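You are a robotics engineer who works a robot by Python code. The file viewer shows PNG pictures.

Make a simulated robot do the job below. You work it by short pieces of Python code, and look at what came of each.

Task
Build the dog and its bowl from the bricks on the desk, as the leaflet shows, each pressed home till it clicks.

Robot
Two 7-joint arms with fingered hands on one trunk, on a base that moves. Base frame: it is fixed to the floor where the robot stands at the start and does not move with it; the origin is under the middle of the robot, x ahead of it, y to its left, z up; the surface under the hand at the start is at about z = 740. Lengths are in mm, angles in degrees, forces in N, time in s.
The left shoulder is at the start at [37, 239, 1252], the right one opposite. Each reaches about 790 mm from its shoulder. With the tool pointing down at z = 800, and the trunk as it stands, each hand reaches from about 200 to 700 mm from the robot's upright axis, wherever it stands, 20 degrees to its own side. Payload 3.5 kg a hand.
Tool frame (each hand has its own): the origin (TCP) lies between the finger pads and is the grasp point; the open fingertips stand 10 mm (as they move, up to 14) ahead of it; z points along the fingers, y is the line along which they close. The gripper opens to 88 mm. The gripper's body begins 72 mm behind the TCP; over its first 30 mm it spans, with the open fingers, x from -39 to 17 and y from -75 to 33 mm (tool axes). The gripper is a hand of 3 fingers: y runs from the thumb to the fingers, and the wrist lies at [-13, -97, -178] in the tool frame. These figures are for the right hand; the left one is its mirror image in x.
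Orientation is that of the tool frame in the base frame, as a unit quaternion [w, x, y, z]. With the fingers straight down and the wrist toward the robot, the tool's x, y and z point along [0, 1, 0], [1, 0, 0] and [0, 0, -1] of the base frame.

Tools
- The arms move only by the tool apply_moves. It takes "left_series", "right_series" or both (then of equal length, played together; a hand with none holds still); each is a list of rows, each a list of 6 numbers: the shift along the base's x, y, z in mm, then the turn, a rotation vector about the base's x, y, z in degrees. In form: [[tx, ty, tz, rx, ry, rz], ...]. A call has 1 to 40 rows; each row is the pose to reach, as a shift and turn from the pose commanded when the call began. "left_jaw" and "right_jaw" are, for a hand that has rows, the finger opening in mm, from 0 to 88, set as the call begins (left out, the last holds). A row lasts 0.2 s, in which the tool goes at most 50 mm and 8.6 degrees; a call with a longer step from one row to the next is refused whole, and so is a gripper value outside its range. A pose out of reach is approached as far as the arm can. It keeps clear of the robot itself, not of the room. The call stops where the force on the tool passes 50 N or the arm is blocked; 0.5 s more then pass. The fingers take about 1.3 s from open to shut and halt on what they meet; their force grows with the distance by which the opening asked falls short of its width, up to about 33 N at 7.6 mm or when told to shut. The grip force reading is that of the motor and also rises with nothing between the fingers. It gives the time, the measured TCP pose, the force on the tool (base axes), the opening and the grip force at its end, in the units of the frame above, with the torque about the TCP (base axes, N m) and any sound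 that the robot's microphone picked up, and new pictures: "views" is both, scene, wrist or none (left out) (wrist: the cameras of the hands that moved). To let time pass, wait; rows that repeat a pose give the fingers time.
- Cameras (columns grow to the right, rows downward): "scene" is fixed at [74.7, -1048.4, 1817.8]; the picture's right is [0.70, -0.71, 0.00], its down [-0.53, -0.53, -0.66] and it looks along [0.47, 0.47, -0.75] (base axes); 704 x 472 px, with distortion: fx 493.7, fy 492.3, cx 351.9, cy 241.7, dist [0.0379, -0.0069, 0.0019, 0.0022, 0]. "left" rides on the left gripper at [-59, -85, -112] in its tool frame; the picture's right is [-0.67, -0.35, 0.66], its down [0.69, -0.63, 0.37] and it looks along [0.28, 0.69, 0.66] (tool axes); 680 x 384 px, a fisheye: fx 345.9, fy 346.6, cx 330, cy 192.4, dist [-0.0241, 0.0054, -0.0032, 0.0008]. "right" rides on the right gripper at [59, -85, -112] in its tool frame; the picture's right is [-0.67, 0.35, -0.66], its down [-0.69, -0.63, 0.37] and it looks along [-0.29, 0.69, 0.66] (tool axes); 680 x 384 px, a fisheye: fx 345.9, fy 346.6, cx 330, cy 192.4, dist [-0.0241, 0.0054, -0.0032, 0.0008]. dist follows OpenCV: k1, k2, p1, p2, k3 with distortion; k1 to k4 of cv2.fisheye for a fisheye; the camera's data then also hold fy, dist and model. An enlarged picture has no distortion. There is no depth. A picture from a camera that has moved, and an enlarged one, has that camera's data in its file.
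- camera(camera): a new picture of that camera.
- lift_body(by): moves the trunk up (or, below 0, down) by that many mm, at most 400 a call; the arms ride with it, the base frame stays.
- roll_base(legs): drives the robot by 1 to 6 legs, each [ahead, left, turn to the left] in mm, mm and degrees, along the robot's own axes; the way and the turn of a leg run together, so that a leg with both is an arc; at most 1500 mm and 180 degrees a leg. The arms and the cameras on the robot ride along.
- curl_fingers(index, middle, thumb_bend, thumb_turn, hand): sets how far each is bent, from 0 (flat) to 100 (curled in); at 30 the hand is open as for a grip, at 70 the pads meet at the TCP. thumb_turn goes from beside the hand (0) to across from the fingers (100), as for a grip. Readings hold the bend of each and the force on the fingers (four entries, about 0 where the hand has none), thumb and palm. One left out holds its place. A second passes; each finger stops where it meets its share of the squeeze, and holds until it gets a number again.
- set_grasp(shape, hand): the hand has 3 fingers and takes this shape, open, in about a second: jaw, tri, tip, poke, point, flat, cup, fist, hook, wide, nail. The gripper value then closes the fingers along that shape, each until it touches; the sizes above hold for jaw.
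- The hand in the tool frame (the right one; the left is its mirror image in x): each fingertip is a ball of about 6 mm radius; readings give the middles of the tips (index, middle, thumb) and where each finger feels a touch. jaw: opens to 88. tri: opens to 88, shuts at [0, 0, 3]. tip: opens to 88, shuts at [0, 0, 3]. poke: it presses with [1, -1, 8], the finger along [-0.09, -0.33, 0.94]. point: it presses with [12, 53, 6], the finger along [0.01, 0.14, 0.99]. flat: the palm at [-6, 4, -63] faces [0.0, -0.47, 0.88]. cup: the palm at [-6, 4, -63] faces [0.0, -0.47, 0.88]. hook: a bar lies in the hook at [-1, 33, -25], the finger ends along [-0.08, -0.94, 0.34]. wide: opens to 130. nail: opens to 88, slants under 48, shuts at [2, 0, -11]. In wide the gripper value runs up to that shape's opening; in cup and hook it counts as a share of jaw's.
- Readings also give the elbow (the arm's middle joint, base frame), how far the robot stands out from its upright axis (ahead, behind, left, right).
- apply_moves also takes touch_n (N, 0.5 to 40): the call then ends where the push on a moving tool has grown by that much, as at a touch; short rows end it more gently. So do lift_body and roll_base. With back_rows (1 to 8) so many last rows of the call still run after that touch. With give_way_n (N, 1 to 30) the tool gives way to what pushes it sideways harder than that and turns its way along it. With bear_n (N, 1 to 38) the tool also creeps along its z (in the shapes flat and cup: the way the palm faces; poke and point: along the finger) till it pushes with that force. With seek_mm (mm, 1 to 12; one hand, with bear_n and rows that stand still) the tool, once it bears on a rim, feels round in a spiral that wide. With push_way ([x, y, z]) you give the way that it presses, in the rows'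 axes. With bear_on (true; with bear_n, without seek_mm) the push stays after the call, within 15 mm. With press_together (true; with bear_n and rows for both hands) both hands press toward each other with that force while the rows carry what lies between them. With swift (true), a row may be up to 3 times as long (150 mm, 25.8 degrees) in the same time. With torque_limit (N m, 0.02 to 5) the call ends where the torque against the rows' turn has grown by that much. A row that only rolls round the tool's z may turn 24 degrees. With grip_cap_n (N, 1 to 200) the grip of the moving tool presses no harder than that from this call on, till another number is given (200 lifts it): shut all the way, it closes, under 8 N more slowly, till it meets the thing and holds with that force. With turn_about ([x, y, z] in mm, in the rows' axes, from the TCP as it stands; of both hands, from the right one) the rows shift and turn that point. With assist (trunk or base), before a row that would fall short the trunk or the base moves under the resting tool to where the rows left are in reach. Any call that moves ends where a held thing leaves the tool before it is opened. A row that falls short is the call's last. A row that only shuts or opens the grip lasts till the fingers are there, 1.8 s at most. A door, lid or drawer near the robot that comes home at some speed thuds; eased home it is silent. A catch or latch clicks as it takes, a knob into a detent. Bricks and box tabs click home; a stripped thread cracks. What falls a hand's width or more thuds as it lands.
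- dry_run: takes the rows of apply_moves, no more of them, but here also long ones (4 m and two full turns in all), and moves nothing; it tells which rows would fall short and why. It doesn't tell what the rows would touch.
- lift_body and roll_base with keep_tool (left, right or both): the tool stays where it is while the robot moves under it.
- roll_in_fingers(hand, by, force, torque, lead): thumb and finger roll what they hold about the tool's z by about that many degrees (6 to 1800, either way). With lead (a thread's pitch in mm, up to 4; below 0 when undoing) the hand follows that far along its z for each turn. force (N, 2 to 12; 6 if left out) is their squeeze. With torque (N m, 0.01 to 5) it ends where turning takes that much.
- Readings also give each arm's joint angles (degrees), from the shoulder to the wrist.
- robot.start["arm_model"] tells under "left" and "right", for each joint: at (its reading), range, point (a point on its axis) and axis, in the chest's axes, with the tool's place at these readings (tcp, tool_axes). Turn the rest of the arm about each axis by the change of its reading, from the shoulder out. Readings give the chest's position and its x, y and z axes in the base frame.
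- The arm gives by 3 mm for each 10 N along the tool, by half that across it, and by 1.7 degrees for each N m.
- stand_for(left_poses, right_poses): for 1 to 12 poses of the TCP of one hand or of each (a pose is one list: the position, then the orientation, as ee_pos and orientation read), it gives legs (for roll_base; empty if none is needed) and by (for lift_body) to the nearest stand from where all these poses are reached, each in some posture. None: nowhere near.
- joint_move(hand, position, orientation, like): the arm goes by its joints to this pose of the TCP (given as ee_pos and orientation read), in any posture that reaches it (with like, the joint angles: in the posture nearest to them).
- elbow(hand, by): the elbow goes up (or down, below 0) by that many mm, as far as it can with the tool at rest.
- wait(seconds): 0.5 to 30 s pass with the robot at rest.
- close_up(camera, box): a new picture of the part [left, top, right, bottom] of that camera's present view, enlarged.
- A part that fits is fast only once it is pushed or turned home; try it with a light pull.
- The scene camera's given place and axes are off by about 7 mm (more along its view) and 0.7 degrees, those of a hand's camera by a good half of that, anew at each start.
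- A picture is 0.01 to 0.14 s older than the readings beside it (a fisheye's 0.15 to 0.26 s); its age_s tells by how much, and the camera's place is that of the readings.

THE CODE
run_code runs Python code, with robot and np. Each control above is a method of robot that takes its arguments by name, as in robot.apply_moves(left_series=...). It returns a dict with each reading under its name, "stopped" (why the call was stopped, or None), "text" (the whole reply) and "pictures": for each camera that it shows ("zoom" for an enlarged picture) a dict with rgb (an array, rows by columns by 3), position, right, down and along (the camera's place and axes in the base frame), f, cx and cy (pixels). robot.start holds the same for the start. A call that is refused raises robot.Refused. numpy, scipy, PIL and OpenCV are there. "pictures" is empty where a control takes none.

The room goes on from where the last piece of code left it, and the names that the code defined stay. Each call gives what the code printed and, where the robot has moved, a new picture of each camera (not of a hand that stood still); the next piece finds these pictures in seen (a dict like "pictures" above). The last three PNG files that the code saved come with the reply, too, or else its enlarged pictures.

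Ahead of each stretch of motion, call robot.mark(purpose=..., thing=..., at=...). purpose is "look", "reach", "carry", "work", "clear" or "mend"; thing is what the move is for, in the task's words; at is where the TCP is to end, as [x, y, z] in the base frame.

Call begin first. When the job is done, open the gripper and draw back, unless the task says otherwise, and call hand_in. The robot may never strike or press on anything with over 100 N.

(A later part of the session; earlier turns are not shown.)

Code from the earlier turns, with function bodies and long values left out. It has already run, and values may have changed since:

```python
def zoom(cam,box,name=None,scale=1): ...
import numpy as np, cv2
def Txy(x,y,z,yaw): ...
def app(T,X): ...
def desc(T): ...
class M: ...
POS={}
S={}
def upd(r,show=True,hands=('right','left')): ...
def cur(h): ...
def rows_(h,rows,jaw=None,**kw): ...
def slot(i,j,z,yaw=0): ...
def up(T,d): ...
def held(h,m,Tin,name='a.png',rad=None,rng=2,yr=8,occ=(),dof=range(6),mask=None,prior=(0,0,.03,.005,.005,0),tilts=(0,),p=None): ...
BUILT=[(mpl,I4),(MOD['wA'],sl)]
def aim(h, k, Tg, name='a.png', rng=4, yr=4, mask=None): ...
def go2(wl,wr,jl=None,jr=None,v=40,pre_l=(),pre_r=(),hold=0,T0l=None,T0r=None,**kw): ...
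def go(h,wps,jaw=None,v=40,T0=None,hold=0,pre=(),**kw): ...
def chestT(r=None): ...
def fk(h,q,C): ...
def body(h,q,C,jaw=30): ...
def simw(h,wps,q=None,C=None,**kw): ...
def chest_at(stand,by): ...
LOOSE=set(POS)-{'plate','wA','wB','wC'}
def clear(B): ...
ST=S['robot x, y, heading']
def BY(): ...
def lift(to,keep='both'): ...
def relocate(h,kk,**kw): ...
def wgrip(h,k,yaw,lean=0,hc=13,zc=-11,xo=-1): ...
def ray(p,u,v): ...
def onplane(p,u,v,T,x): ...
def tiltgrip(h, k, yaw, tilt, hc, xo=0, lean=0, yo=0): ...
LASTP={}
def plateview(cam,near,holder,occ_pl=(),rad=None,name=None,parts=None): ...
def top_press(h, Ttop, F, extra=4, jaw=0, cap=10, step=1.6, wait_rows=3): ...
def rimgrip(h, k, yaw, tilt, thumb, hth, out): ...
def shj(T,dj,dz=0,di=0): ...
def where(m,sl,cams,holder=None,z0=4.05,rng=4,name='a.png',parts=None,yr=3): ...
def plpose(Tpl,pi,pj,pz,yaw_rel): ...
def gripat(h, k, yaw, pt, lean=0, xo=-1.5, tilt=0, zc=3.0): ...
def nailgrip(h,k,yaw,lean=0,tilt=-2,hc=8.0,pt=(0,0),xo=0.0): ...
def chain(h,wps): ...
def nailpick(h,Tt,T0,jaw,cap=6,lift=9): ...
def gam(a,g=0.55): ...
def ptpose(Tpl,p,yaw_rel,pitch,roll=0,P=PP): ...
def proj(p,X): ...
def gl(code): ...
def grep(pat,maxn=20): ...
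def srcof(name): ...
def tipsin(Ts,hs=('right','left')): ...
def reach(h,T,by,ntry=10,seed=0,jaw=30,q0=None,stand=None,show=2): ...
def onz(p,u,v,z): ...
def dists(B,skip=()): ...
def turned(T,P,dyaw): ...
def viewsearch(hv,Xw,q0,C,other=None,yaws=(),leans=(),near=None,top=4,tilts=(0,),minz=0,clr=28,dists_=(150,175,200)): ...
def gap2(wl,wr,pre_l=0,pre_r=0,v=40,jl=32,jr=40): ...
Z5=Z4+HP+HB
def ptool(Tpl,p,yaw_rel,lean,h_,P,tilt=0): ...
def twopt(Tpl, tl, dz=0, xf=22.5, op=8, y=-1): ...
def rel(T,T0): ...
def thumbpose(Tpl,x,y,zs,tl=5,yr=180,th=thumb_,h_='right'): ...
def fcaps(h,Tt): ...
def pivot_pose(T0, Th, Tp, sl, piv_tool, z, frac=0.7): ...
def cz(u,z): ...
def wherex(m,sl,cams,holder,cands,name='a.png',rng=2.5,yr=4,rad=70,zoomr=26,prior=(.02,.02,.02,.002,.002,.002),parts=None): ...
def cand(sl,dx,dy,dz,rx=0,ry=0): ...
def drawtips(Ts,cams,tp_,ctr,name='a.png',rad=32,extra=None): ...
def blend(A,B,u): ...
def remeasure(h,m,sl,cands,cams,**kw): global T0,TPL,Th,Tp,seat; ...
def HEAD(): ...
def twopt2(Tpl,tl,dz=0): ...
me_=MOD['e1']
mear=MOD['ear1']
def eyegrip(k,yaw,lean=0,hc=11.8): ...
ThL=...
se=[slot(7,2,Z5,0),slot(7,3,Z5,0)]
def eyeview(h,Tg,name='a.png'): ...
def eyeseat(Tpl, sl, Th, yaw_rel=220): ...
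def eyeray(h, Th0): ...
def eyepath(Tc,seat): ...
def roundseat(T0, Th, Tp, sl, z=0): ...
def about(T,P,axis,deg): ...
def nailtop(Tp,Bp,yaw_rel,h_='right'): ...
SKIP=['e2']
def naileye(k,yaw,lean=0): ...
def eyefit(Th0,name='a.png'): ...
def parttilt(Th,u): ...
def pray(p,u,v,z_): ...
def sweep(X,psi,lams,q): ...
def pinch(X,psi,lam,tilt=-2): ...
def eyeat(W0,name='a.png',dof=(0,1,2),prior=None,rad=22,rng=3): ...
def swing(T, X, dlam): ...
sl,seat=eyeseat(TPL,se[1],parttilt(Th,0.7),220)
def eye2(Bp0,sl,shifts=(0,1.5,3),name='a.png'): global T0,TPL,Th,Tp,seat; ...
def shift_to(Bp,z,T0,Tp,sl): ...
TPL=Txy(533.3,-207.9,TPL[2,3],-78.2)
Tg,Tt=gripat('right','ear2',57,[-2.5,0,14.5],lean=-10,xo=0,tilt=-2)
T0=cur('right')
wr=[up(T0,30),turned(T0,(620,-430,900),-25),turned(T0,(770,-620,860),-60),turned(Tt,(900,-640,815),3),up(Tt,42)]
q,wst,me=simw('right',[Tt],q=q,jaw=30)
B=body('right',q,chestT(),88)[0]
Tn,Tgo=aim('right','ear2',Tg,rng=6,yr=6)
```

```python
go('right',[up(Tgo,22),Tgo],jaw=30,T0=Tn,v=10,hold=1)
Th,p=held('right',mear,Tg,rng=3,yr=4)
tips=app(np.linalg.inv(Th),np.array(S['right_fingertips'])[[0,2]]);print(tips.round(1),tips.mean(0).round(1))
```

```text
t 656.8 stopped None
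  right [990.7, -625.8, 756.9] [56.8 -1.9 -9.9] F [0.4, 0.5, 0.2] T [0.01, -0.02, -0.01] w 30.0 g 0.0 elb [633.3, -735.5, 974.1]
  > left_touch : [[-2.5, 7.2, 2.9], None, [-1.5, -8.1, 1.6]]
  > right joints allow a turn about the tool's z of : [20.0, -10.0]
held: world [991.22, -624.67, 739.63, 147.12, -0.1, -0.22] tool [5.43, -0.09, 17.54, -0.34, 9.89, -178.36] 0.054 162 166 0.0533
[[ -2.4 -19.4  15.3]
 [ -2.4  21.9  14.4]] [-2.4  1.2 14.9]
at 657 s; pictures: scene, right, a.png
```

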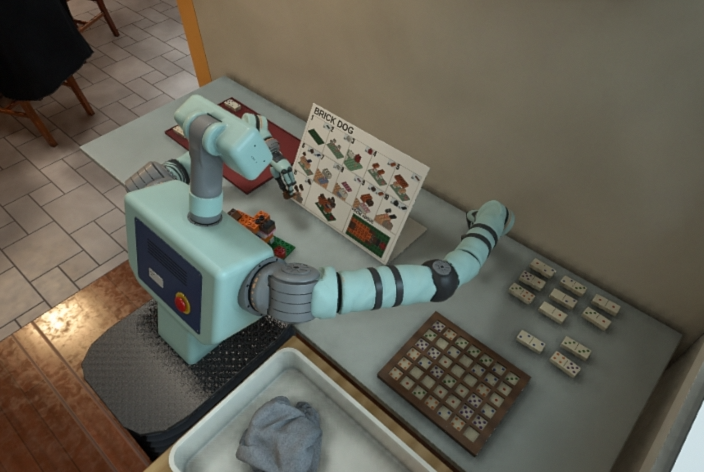

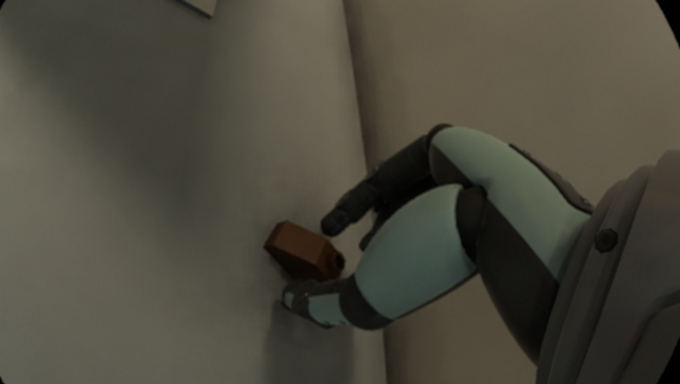

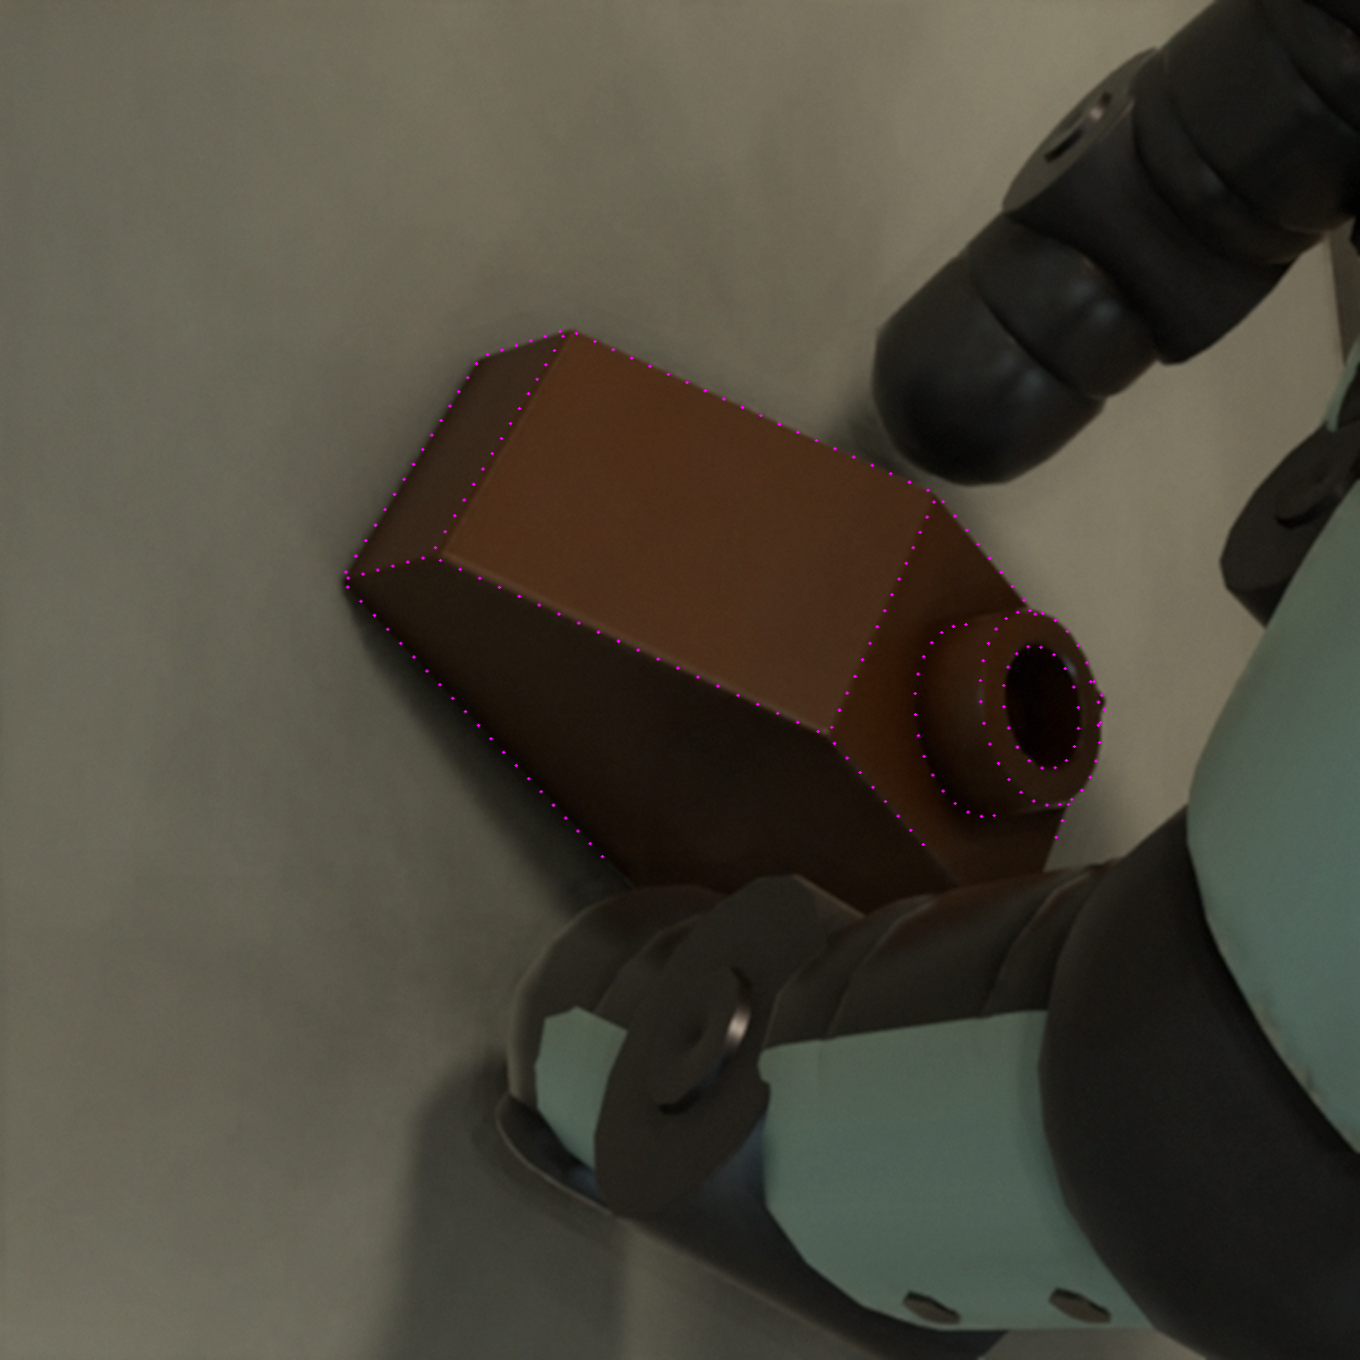

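```python
rows_('right',[[0,0,0]]*2,jaw=0,grip_cap_n=12)
ThR,p=held('right',mear,Th,rng=2,yr=4)
se1=slot(6.5,1,Z5,0);se4=slot(6.5,4,Z5,0)
seatL=TPL@se1@np.linalg.inv(ThL);seatR=TPL@se4@np.linalg.inv(ThR);print(desc(seatL),desc(seatR))
for by in(-130,-150):
    print(by);qL=reach('left',seatL,by,show=2);qR=reach('right',seatR,by,show=2,q0=[97,25,-66,106,134,-80,-60])
```

```text
t 658.5 stopped None
  right [990.7, -625.8, 757.1] [56.8 -1.9 -9.9] F [1.2, 0.0, 0.4] T [0.0, -0.02, 0.0] w 10.1 g 11.8 elb [633.3, -735.5, 974.1]
  > left_mean force : [-0.09, 0.17, 0.04]
  > left_touch : [[-2.1, 6.8, 2.6], None, [-2.3, -8.0, 2.3]]
  > right_mean force : [0.12, -0.16, -0.25]
  > right_touch : [[2.3, 7.3, 4.0], None, [0.2, -9.2, 2.3]]
  > right joints allow a turn about the tool's z of : [20.0, -10.0]
held: world [989.74, -625.37, 740.22, 152.77, -0.15, 2.59] tool [6.19, -1.57, 17.0, -6.06, 10.1, -176.54] 0.052 115 130 0.0487
[513.5, -227.28, 871.36, -75.23, -0.04, 176.61] [559.57, -215.44, 872.6, -84.96, 9.65, 175.43]
-130
   q [  60.   46.  -53.  123.  151. -121.  -38.] elb [535.  57. 991.] wr [ 620. -212. 1043.] chest 140 {}
   q [  55.   42.  -47.  123.  155. -131.  -30.] elb [525.  47. 964.] wr [ 620. -212. 1043.] chest 140 {}
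   q [  73.    2.  -51.   78.  147. -134.  -47.] elb [ 595. -491.  976.] wr [ 671. -222. 1042.] chest 183 {}
   q [  82.    8.  -64.   78.  149. -115.  -62.] elb [ 622. -504. 1023.] wr [ 671. -222. 1042.] chest 185 {}
-150
   q [  63.   47.  -51.  126.  154. -120.  -35.] elb [549.  59. 980.] wr [ 620. -212. 1043.] chest 130 {}
   q [  59.   43.  -46.  126.  158. -130.  -27.] elb [541.  49. 953.] wr [ 620. -212. 1043.] chest 130 {}
   q [  76.    3.  -51.   81.  149. -134.  -43.] elb [ 610. -491.  963.] wr [ 671. -222. 1042.] chest 176 {}
   q [  86.    9.  -63.   82.  151. -115.  -58.] elb [ 634. -505. 1010.] wr [ 671. -222. 1042.] chest 176 {}
at 659 s; pictures: scene, right, a.png
```

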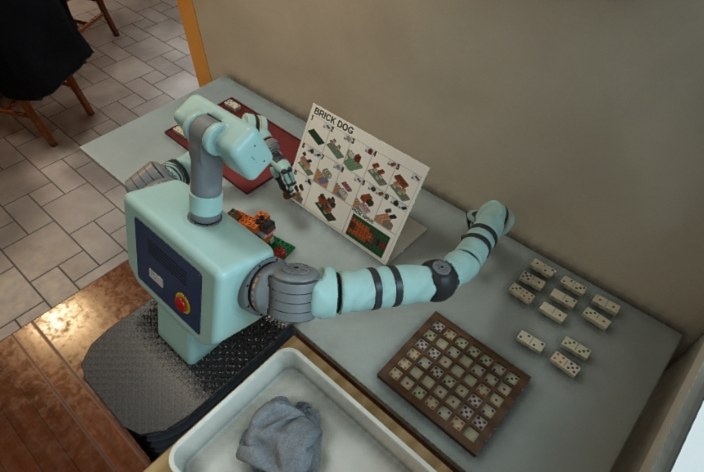

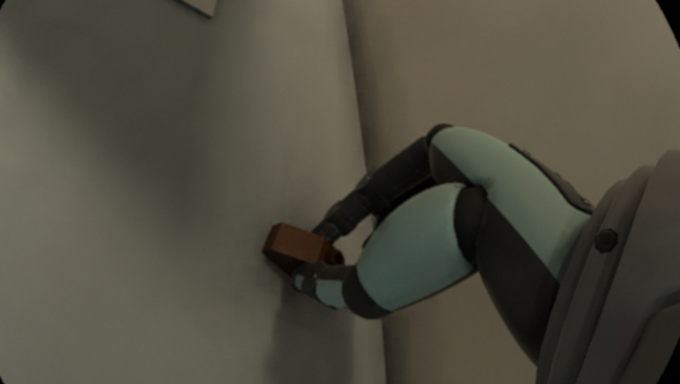

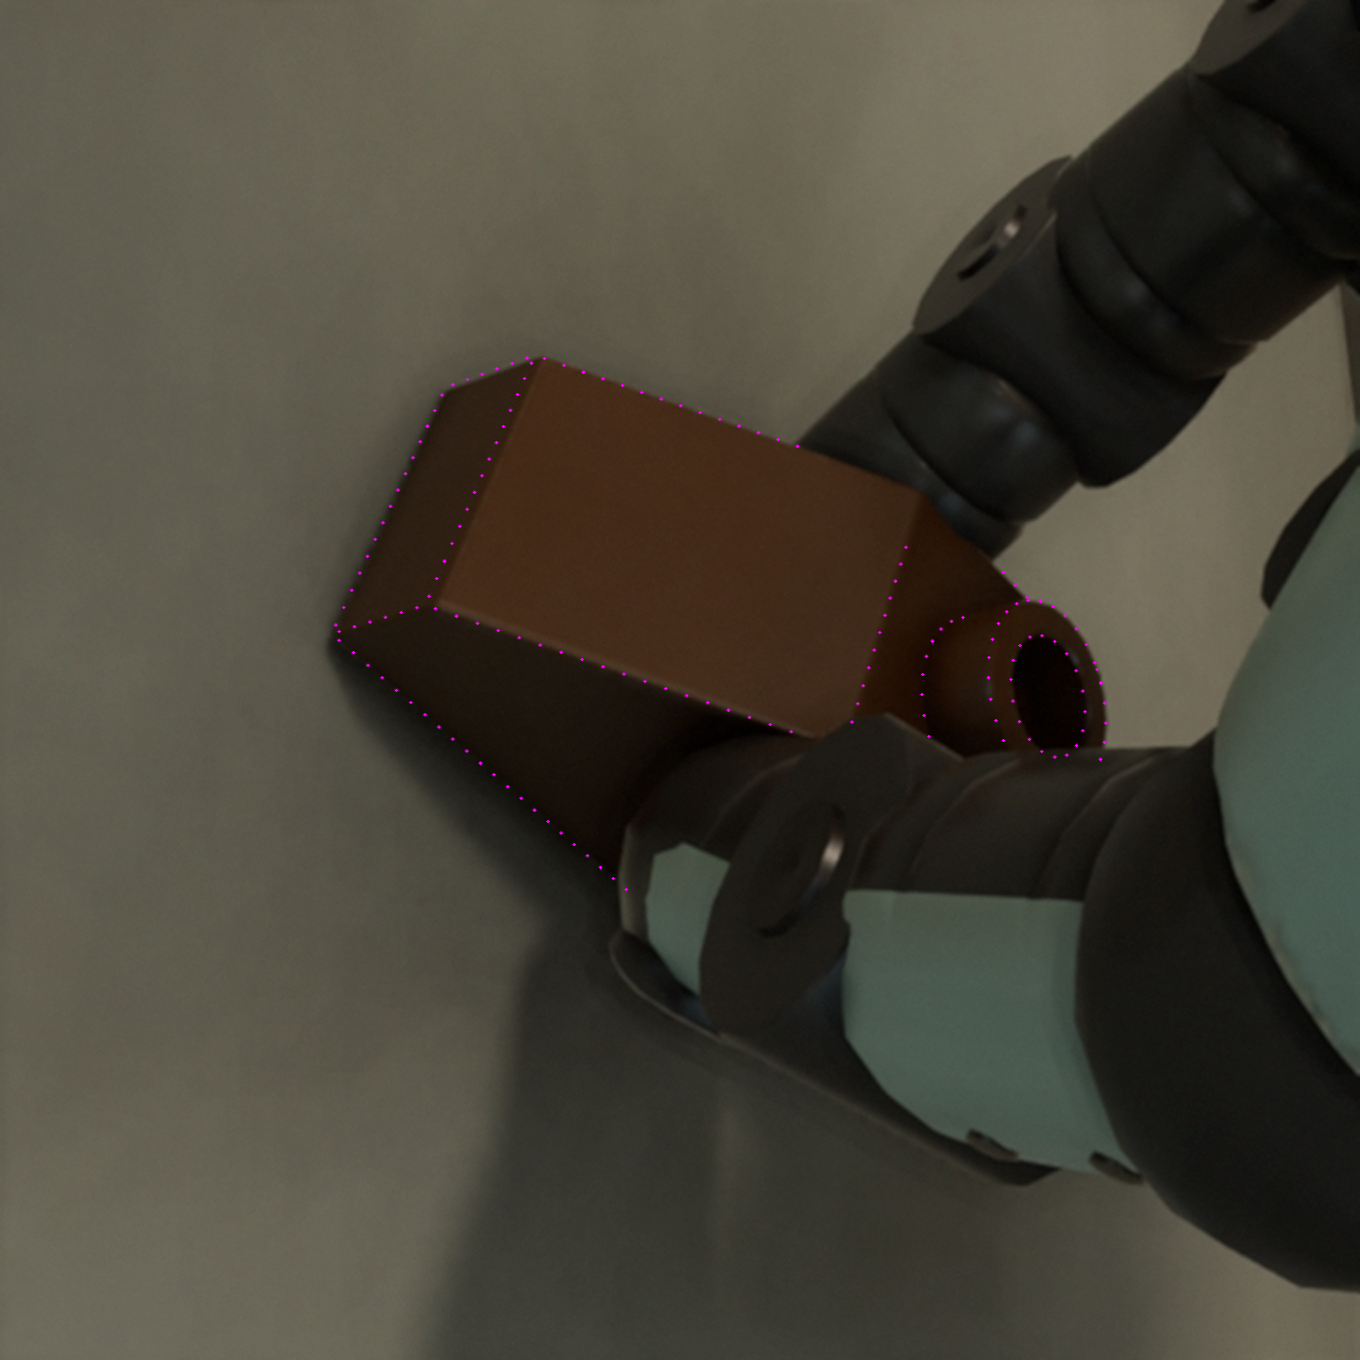

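```python
BYE=-135;C=chest_at(ST,BYE)
qL=reach('left',seatL,BYE,show=1);Bl=body('left',qL,C,30)[0]
Xw=app(TPL@se1,np.array([[0,0,5.]]))
out=viewsearch('right',Xw,np.array([70,50,-60,115,120,-70,-20.]),C,other=Bl,yaws=(70,90,110,130,150),leans=(-15,0,15),tilts=(0,15),near=np.array([560,-360,900]),top=8,minz=830)
```

```text
q [  61.   46.  -53.  124.  152. -121.  -38.] elb [538.  58. 988.] wr [ 620. -212. 1043.] chest 138 {}
[ 558. -341.  875.] [ 71.  53. -68. 136.  83. -63.  53.] (70, 15, 0, 260, 90, 230, 37, 40, 49, np.float64(87.0))
[ 594. -331.  885.] [ 75.  52. -67. 128.  90. -61.  46.] (70, 15, 0, 200, 90, 230, 40, 44, 47, np.float64(98.0))
[ 617. -283.  857.] [ 75.  41. -70. 116.  87. -60.  44.] (70, 15, 0, 140, 90, 180, 42, 29, 46, np.float64(111.0))
[ 624. -300.  873.] [ 76.  45. -69. 118.  91. -60.  42.] (70, 15, 0, 140, 90, 205, 42, 41, 47, np.float64(111.0))
[ 631. -318.  890.] [ 78.  49. -68. 119.  96. -60.  39.] (70, 15, 0, 140, 90, 230, 42, 58, 53, np.float64(111.0))
[ 630. -289.  879.] [ 89.  38. -76. 106. 110. -70.  40.] (70, 15, 15, 140, 90, 205, 51, 42, 35, np.float64(127.0))
[ 654. -272.  890.] [ 82.  37. -68.  99. 118. -67.   8.] (90, 15, 0, 140, 90, 230, 42, 64, 35, np.float64(131.0))
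[ 639. -301.  899.] [ 91.  41. -75. 107. 114. -72.  39.] (70, 15, 15, 140, 90, 230, 51, 59, 40, np.float64(127.0))
at 659 s; pictures: none, as the robot has not moved
```

```python
TVR=out[0][1].copy();TVR[:3,3]+=[4,-4,4]
T0=cur('right')
wr1=[turned(T0,(975,-628,790),0),turned(T0,(800,-630,805),3),blend(T0,TVR,0.6)];wr1[2][:3,3]=[640,-520,820]
q,wst,me=simw('right',wr1,jaw=16)
print('by',BY());dz=BYE-BY()
C=chest_at(ST,BYE)
q2,_,_=simw('right',[TVR],q=q,C=C,jaw=16)
qL0=np.array(S['left_joint angles'],float);TL0=fk('left',qL0,C)[0];print(desc(TL0))
wl=[blend(TL0,seatL,0.6),up(seatL,35),up(seatL,12)];wl[0][:3,3]=[570,-205,930]
q3,_,_=simw('left',wl,q=qL0,C=C,jaw=16)
```

```text
right ikerr 0.1 elbow [ 487. -859. 1077.] wrist [ 624. -620.  996.] q [ 73.  98. -65. 141. 104. -42.  11.] {'leaflet': (48, 'finger'), 'wall': (56, 'finger')}
by -207.0
right ikerr 0.1 elbow [ 601. -742. 1070.] wrist [ 583. -456. 1048.] q [ 77.  56. -74. 136.  83. -56.  53.] {'build': (55, 'finger')}
[639.34, -211.38, 992.44, 0.16, -1.89, 155.47]
left ikerr 0.1 elbow [533.  47. 967.] wrist [ 620. -212. 1055.] q [  57.   42.  -46.  125.  158. -131.  -28.] {'build': (8, 'finger')}
at 659 s; pictures: none, as the robot has not moved
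```

```python
wr1[2][:3,3]=[660,-550,822]
robot.mark(purpose='carry',thing='second ear',at=[float(v) for v in TVR[:3,3].round()])
go('right',wr1,v=42,pre=[[0,0,6]])
lift(BYE,keep=None)
print(desc(cur('left')),desc(cur('right')))
ThL,p=held('left',mear,ThL,rng=2,yr=4,name='b.png')
seatL=TPL@se1@np.linalg.inv(ThL);TL0=cur('left')
wl=[blend(TL0,seatL,0.65),up(seatL,32),up(seatL,12)];wl[0][:3,3]=[565,-210,928]
wr=[blend(cur('right'),TVR,0.5),TVR];wr[0][:3,3]=[610,-440,895]
simw('left',wl,jaw=16);simw('right',wr,jaw=16);gap2(wl,wr,jl=16,jr=16)
```

```text
t 661.9 stopped None
  right [661.6, -550.6, 821.6] [64.7 -0.1  5.1] F [0.1, 0.0, -0.4] T [0.01, -0.01, 0.02] w 9.5 g 12.5 elb [466.6, -862.7, 1090.9]
  > left_touch : [[-0.1, 7.0, 2.8], None, [-1.1, -8.1, 3.2]]
  > right_touch : [[1.0, 7.3, 2.3], None, [3.3, -9.2, 3.1]]
  > right joints allow a turn about the tool's z of : [20.0, -80.0]
t 663.4 stopped None
  right [660.8, -549.5, 892.0] [64.7  0.1  5.1] F [0.2, -0.7, 0.5] T [-0.03, 0.01, 0.0] w 9.4 g 12.0 elb [459.6, -859.5, 1126.3]
  left [659.6, -209.8, 937.6] [-87.6 -24.9  -5.7] F [0.0, -0.5, -0.1] T [-0.01, 0.01, 0.03] w 11.4 g 12.0 elb [460.6, 121.7, 977.1]
  > left_touch : [[-1.3, 6.7, 2.7], None, [-1.2, -7.4, 1.6]]
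  > right_touch : [[1.0, 6.6, 3.0], None, [2.4, -9.4, 3.2]]
 by -135.0 [275.8, -350.5, 1110.3]
[659.6, -209.8, 937.6, 0.03, 5.17, 155.02] [660.8, -549.5, 892.0, 154.68, -5.15, -179.9]
held: world [657.46, -218.77, 921.35, 0.77, 6.37, -23.29] tool [0.67, 0.6, 17.19, -1.28, -0.7, -178.44] 0.031 138 140 0.0547
left ikerr 0.2 elbow [546.  52. 996.] wrist [ 616. -219. 1059.] q [  63.   46.  -52.  126.  155. -124.  -37.] {'build': (9, 'finger')}
right ikerr 0.1 elbow [ 590. -742. 1027.] wrist [ 583. -456. 1048.] q [ 67.  52. -63. 135.  86. -67.  52.] {'build': (55, 'finger')}
gaps [202, 202, 190, 151, 113, 80, 69, 71, 74, 77, 78, 71, 60, 54]
at 663 s; pictures: scene, right, left, b.png
```

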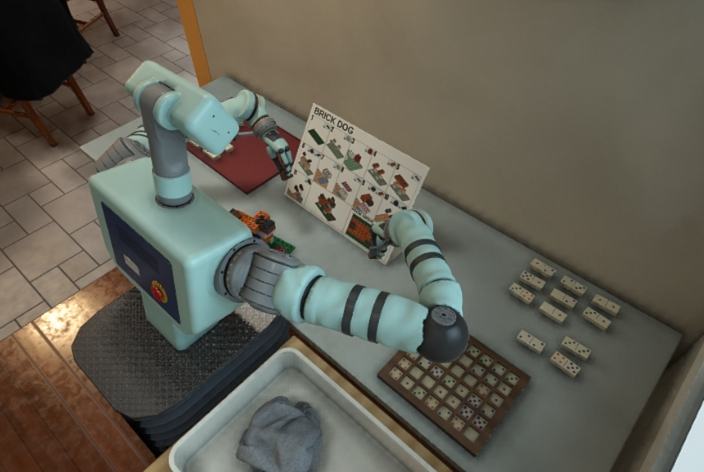

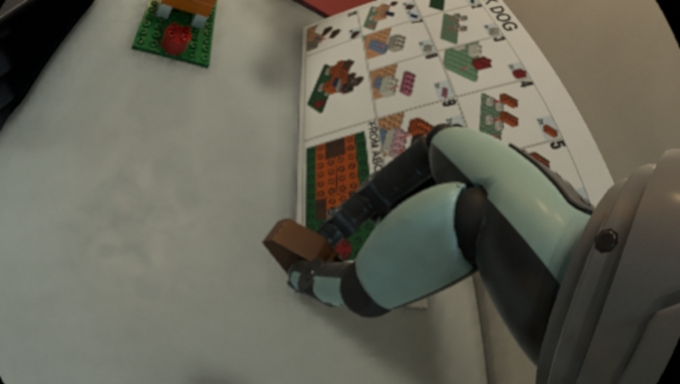

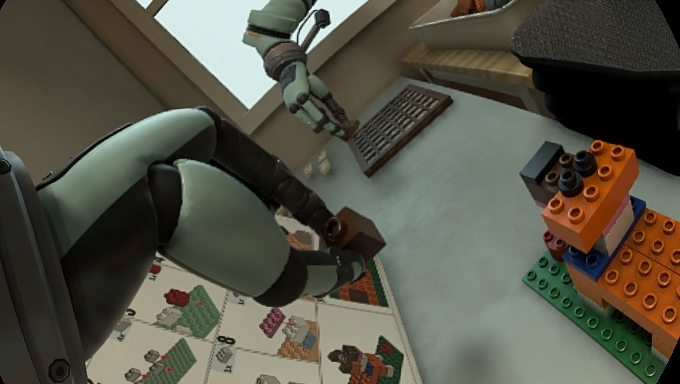

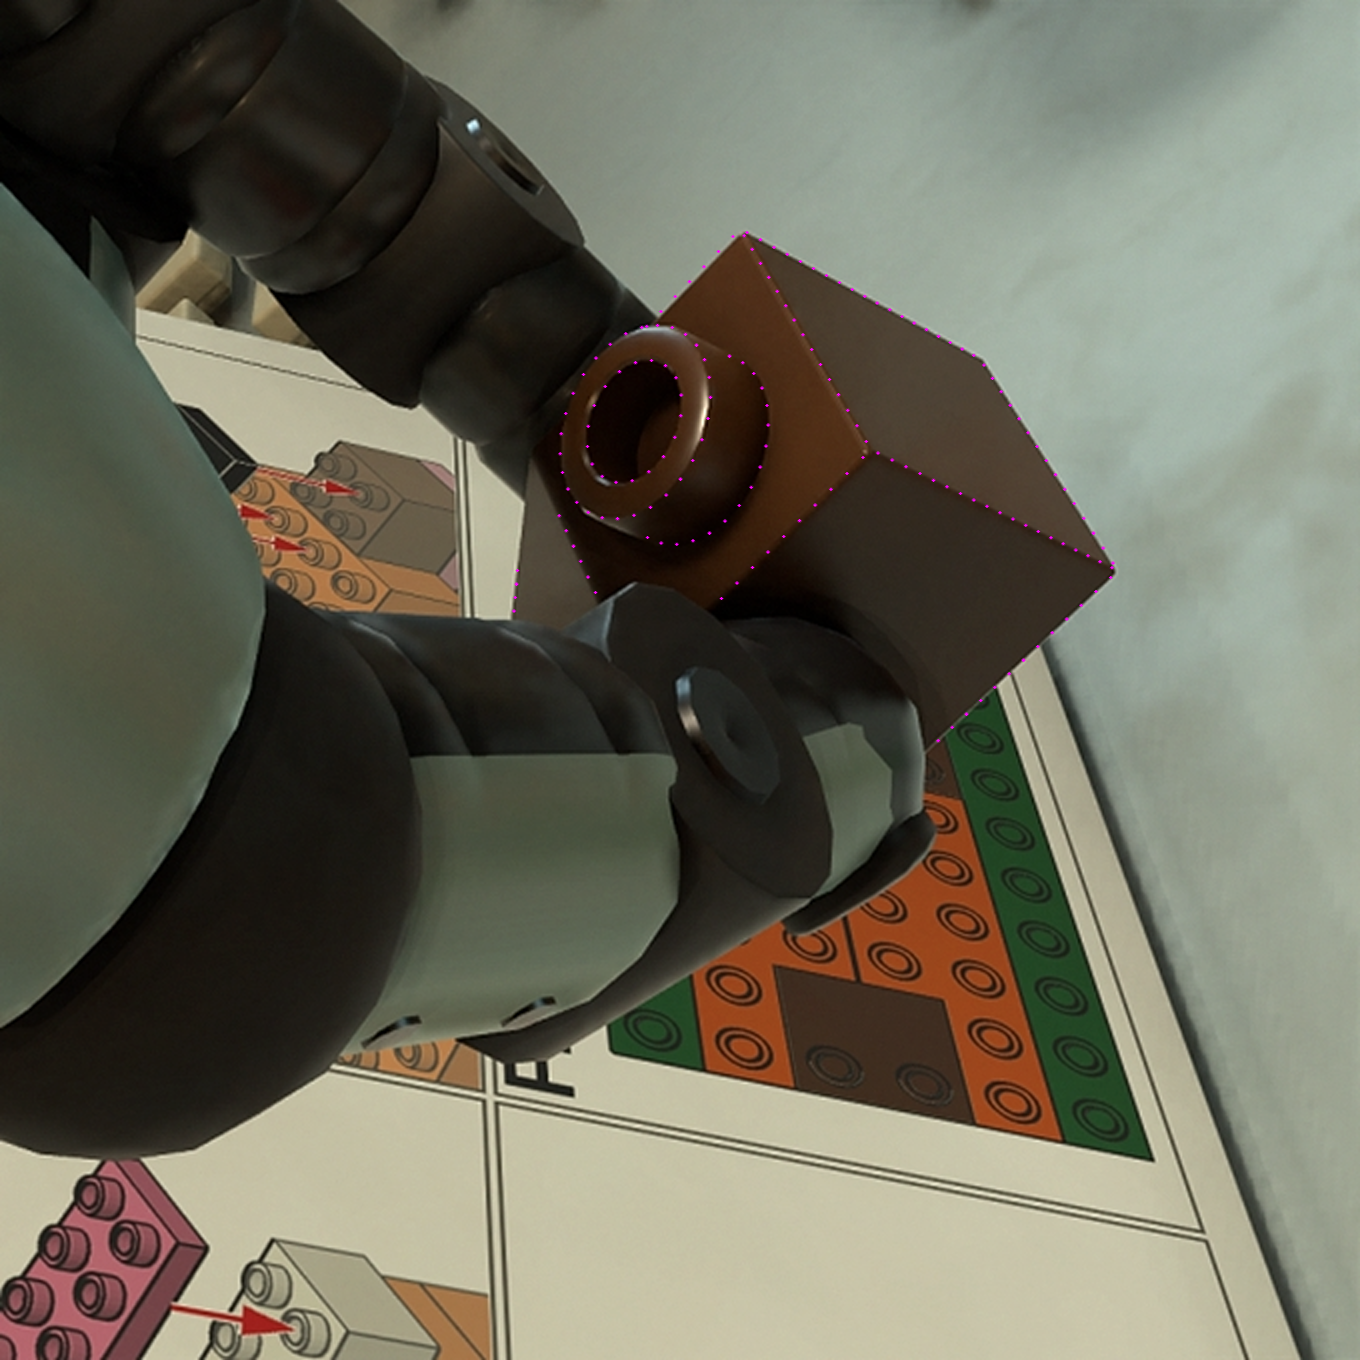

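```python
z1=zoom('left',[300,320,420,384],'a.png',1)
z2=zoom('right',[295,10,375,120],'b.png',1)
z3=zoom('scene',[280,165,400,262],'c.png',2)
```

```text
at 663 s; pictures: a.png, b.png, c.png
```

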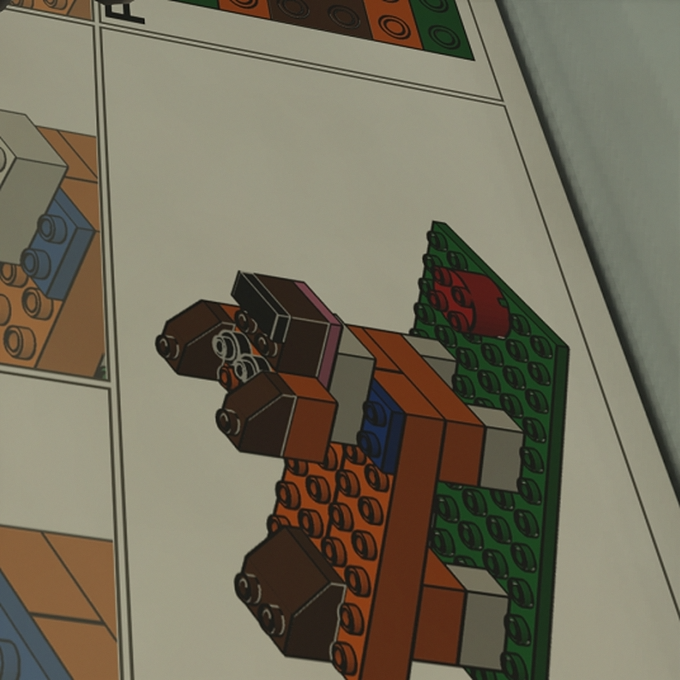

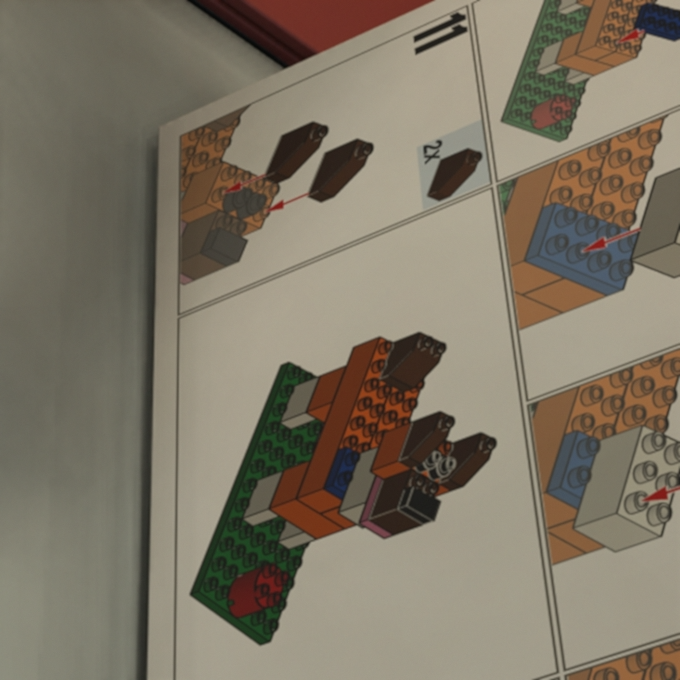

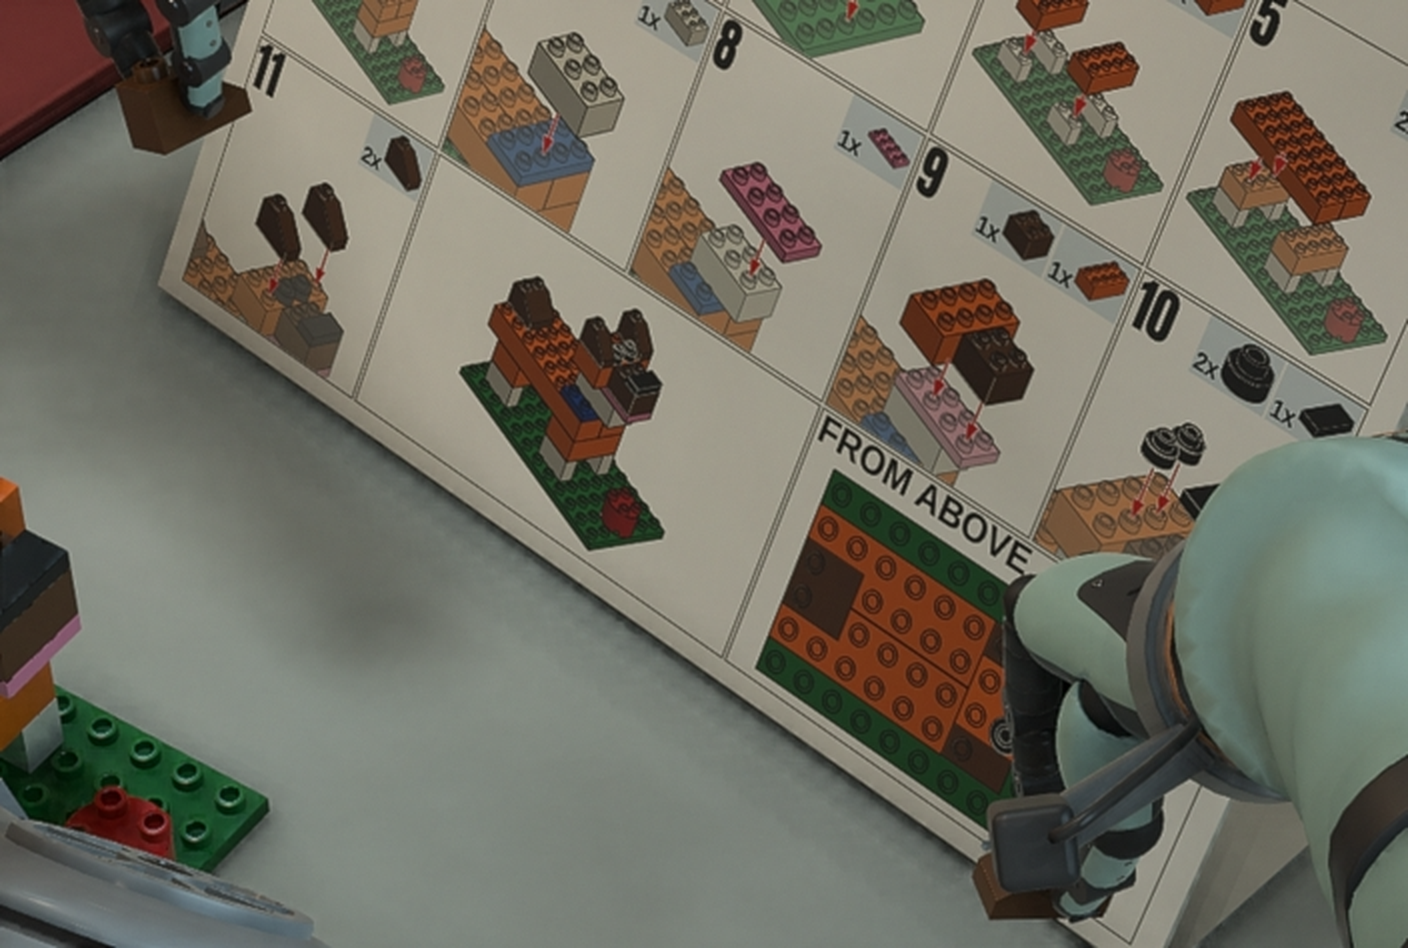

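```python
robot.mark(purpose='carry',thing='first ear',at=[float(v) for v in seatL[:3,3].round()])
go2(wl,wr,v=38,hold=2)
h='left';m=mear;sl=se1;Th=ThL
Bp,Ts=remeasure(h,m,sl,[cand(sl,0,0,12),np.linalg.inv(TPL)@cur(h)@Th],['right'],rng=4,yr=4,zoomr=32)
```

```text
t 666.8 stopped None
  left [512.9, -228.1, 885.1] [-169.6   -1.6    1.1] F [0.3, -1.0, 0.1] T [0.01, 0.01, -0.01] w 11.4 g 12.0 elb [544.5, 55.0, 1001.0]
  right [560.0, -346.8, 882.9] [69.9 -0.1 14.6] F [-1.0, 0.4, 0.3] T [-0.01, -0.01, 0.02] w 9.4 g 12.3 elb [582.8, -743.5, 1029.2]
  > left_mean force : [0.23, 0.32, -0.33]
  > left_touch : [[-0.8, 6.6, 2.8], None, [-0.8, -7.4, 1.7]]
  > right_mean force : [-0.46, -0.11, -0.21]
  > right_touch : [[0.7, 6.4, 3.1], None, [1.4, -9.2, 2.9]]
  > left joints allow a turn about the tool's z of : [130.0, -70.0]
  > right joints allow a turn about the tool's z of : [70.0, -110.0]
left plate [529.48, -210.56, 739.38, -78.26, -0.02, -0.07] 0.094 3160 3406
  local left [-0.03  0.22  0.23] 0.066 494 515
right plate [533.98, -207.48, 739.64, -78.39, -0.04, 0.04] 0.113 2752 3257
  local right [ 0.36 -0.09  0.33] 0.082 502 571
0.1073 plate-frame offset [-0.6   0.34 13.3 ] rot [ 0.1 -0.4 -0.9] corner z [13.2 13.2 13.4 13.4] 0.056 267 271
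0.1073 plate-frame offset [-0.6   0.34 13.3 ] rot [ 0.1 -0.4 -0.9] corner z [13.2 13.2 13.4 13.4] 0.058 267 271
Th [0.65, 0.36, 16.95, -0.67, -0.56, -178.11] F [0.3, -1.0, 0.1]
at 667 s; pictures: scene, right, left, a.png
```

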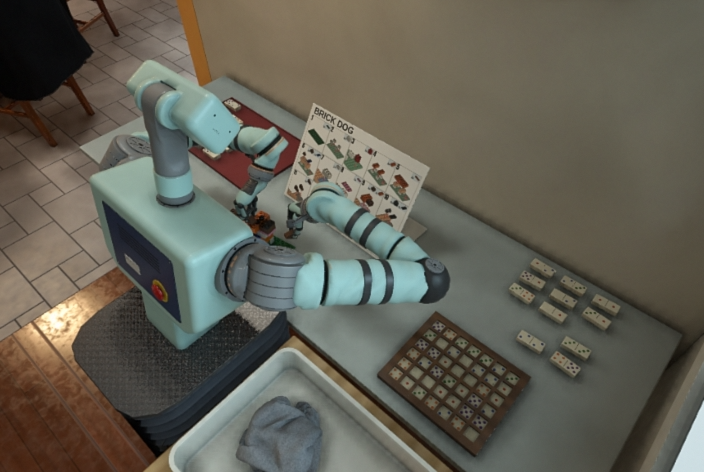

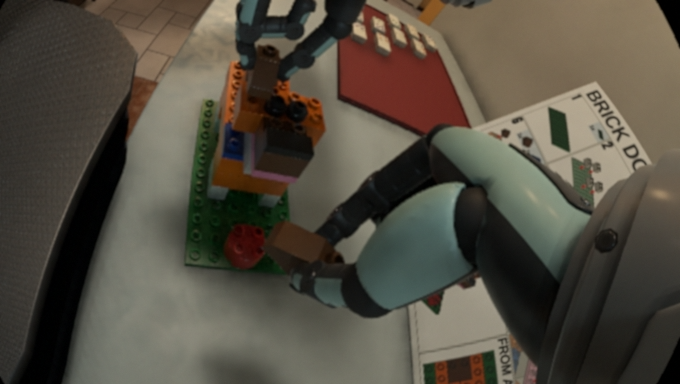

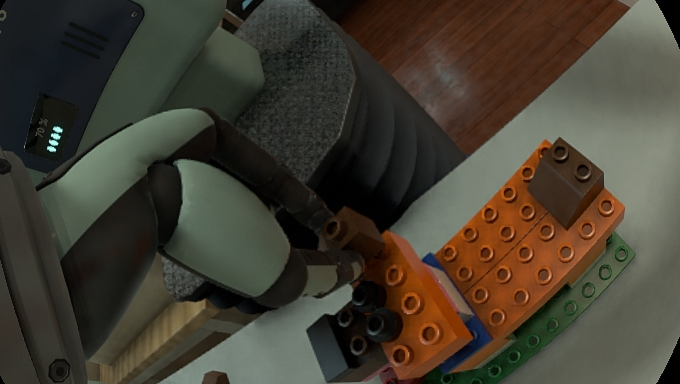

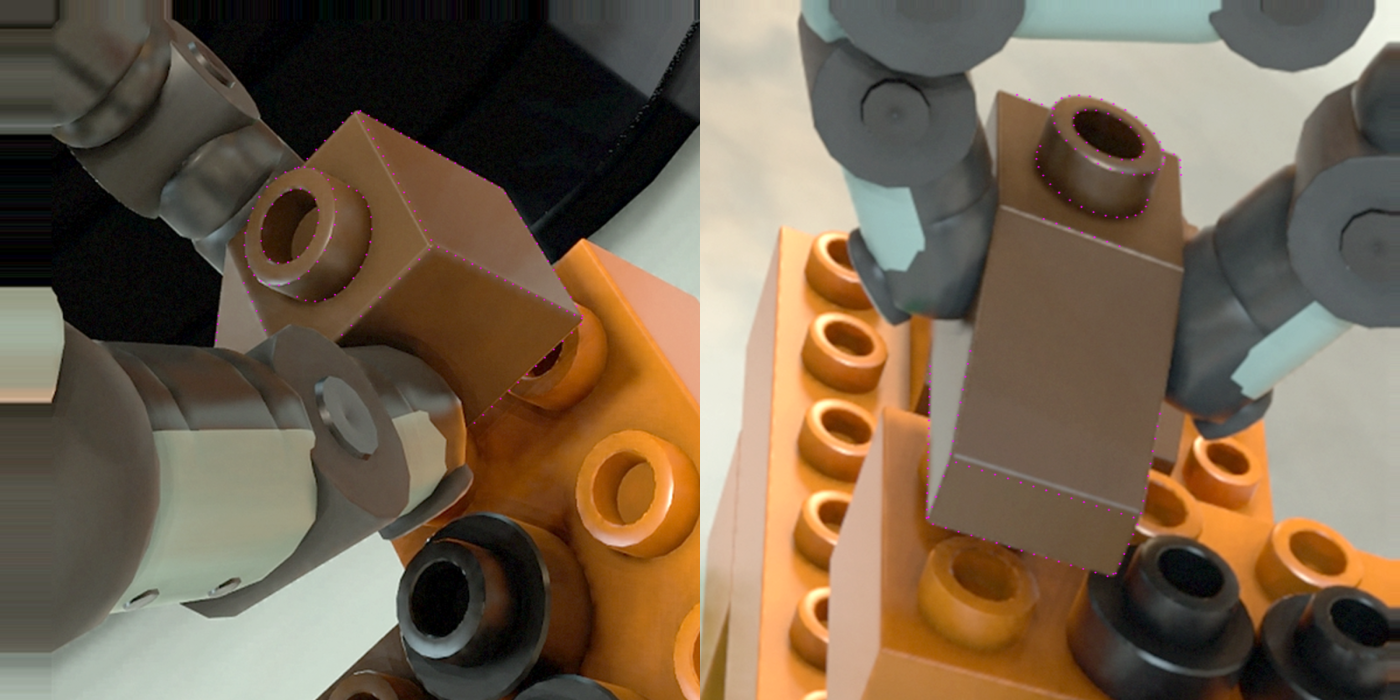

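```python
go(h,[up(seat,7)],T0=T0,v=8,hold=1)
Bp,Ts=remeasure(h,m,sl,[cand(sl,0,0,7)],['right'],rng=2,yr=2,zoomr=32)
```

```text
t 667.5 stopped None
  left [512.9, -228.3, 878.1] [-168.7   -1.6    0.4] F [-0.4, 0.2, 0.4] T [-0.01, -0.02, 0.02] w 11.4 g 12.4 elb [545.0, 51.5, 995.8]
  > left_touch : [[-1.0, 6.9, 2.8], None, [-0.5, -7.2, 1.6]]
  > right_touch : [[1.2, 7.7, 2.1], None, [0.9, -8.8, 2.6]]
  > left joints allow a turn about the tool's z of : [130.0, -70.0]
left plate [529.73, -207.96, 739.54, -78.35, 0.16, -0.06] 0.093 2788 2999
  local left [-0.06  0.26  0.24] 0.067 421 436
right plate [534.15, -207.5, 739.64, -78.38, -0.03, 0.04] 0.116 2709 3240
  local right [ 0.6  -0.08  0.51] 0.076 459 534
0.1096 plate-frame offset [-0.02  1.19  7.22] rot [0.3 0.2 0.1] corner z [7.2 7.3 7.1 7.2] 0.05 274 279
Th [0.67, 0.34, 17.03, -0.73, -0.6, -177.95] F [-0.4, 0.2, 0.4]
at 668 s; pictures: scene, left, a.png
```

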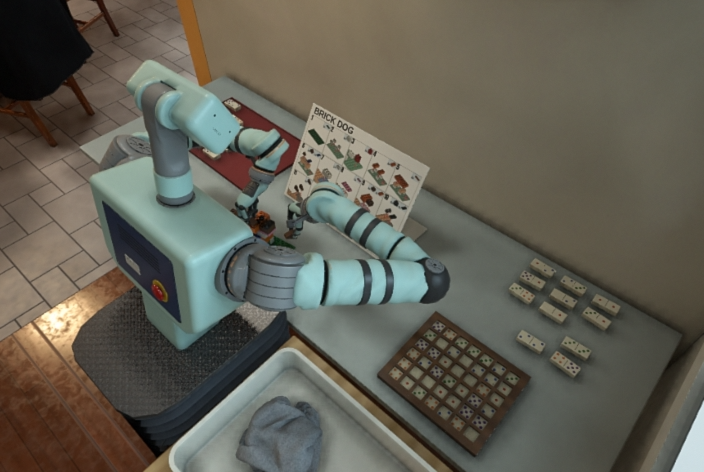

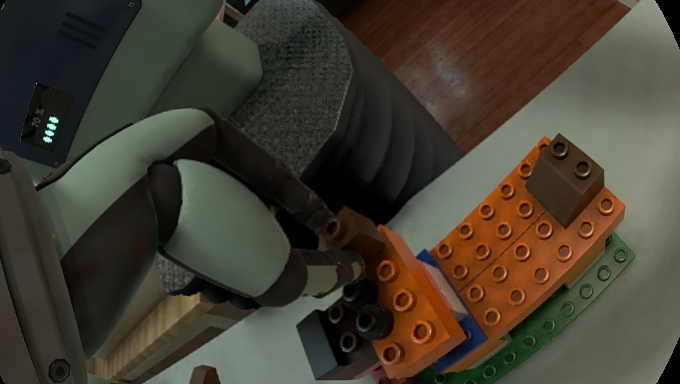

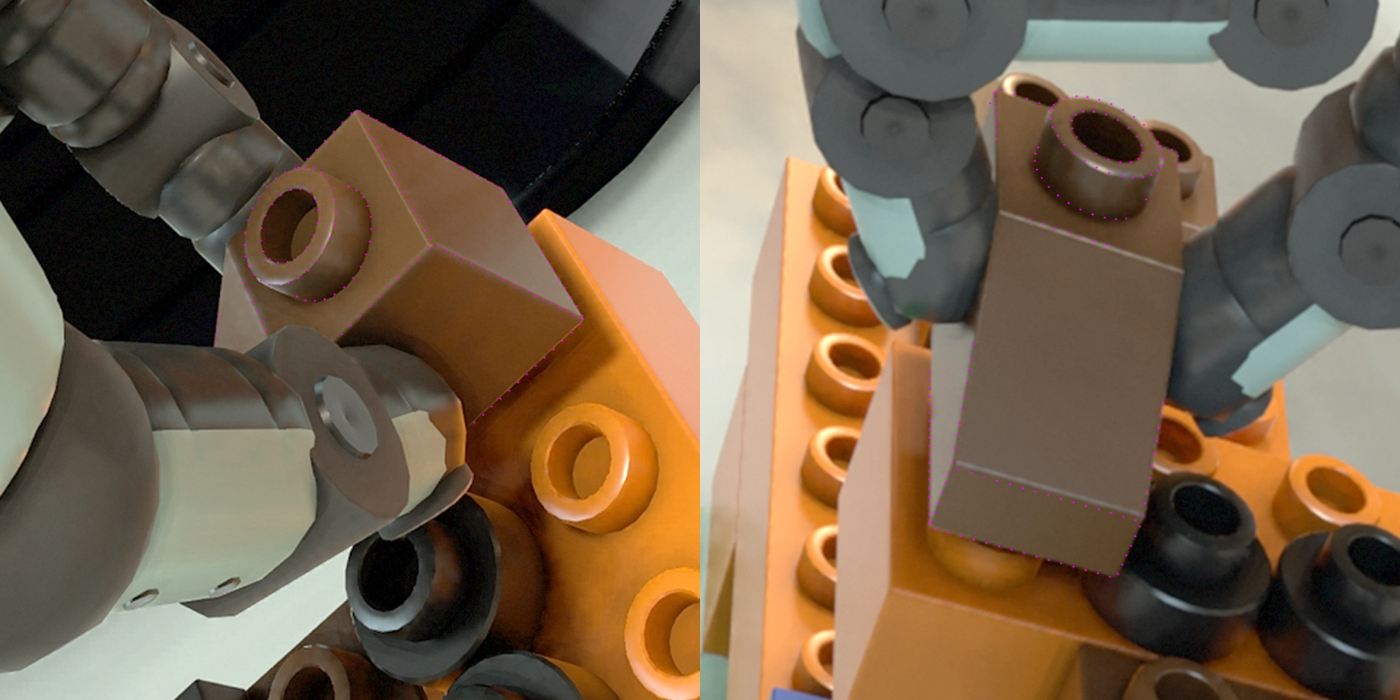

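```python
d=seat[:3,3]-T0[:3,3];d[:2]*=1.1
rows_(h,[[d[0],d[1],-0.3],[d[0],d[1],-1.2],[d[0],d[1],-2.2],[d[0],d[1],-2.2]],touch_n=2.5)
Bp,Ts=remeasure(h,m,sl,[cand(sl,0,0,5)],['right'],rng=2,yr=2,zoomr=32)
```

```text
t 668.6 stopped None
  left [513.0, -227.9, 876.4] [-168.7   -1.6    0.4] F [0.4, -0.3, 0.3] T [0.0, 0.0, -0.01] w 11.4 g 12.8 elb [542.4, 52.4, 990.5]
  > left_touch : [[-0.4, 7.3, 3.0], None, [-1.0, -8.3, 2.4]]
  > right_touch : [[1.4, 6.5, 3.3], None, [1.0, -9.8, 2.2]]
  > left joints allow a turn about the tool's z of : [130.0, -70.0]
left plate [529.78, -209.16, 739.59, -78.37, 0.01, -0.18] 0.098 2940 3168
  local left [-0.06  0.17  0.2 ] 0.066 389 414
right plate [533.84, -207.31, 739.43, -78.39, -0.05, 0.02] 0.115 2694 3153
  local right [ 0.36 -0.09  0.34] 0.076 451 516
0.1099 plate-frame offset [0.26 0.41 5.55] rot [ 0.1  0.4 -0.1] corner z [5.7 5.7 5.4 5.4] 0.053 265 273
Th [0.64, 0.39, 16.91, -0.37, -0.68, -178.27] F [0.4, -0.3, 0.3]
at 669 s; pictures: scene, a.png
```

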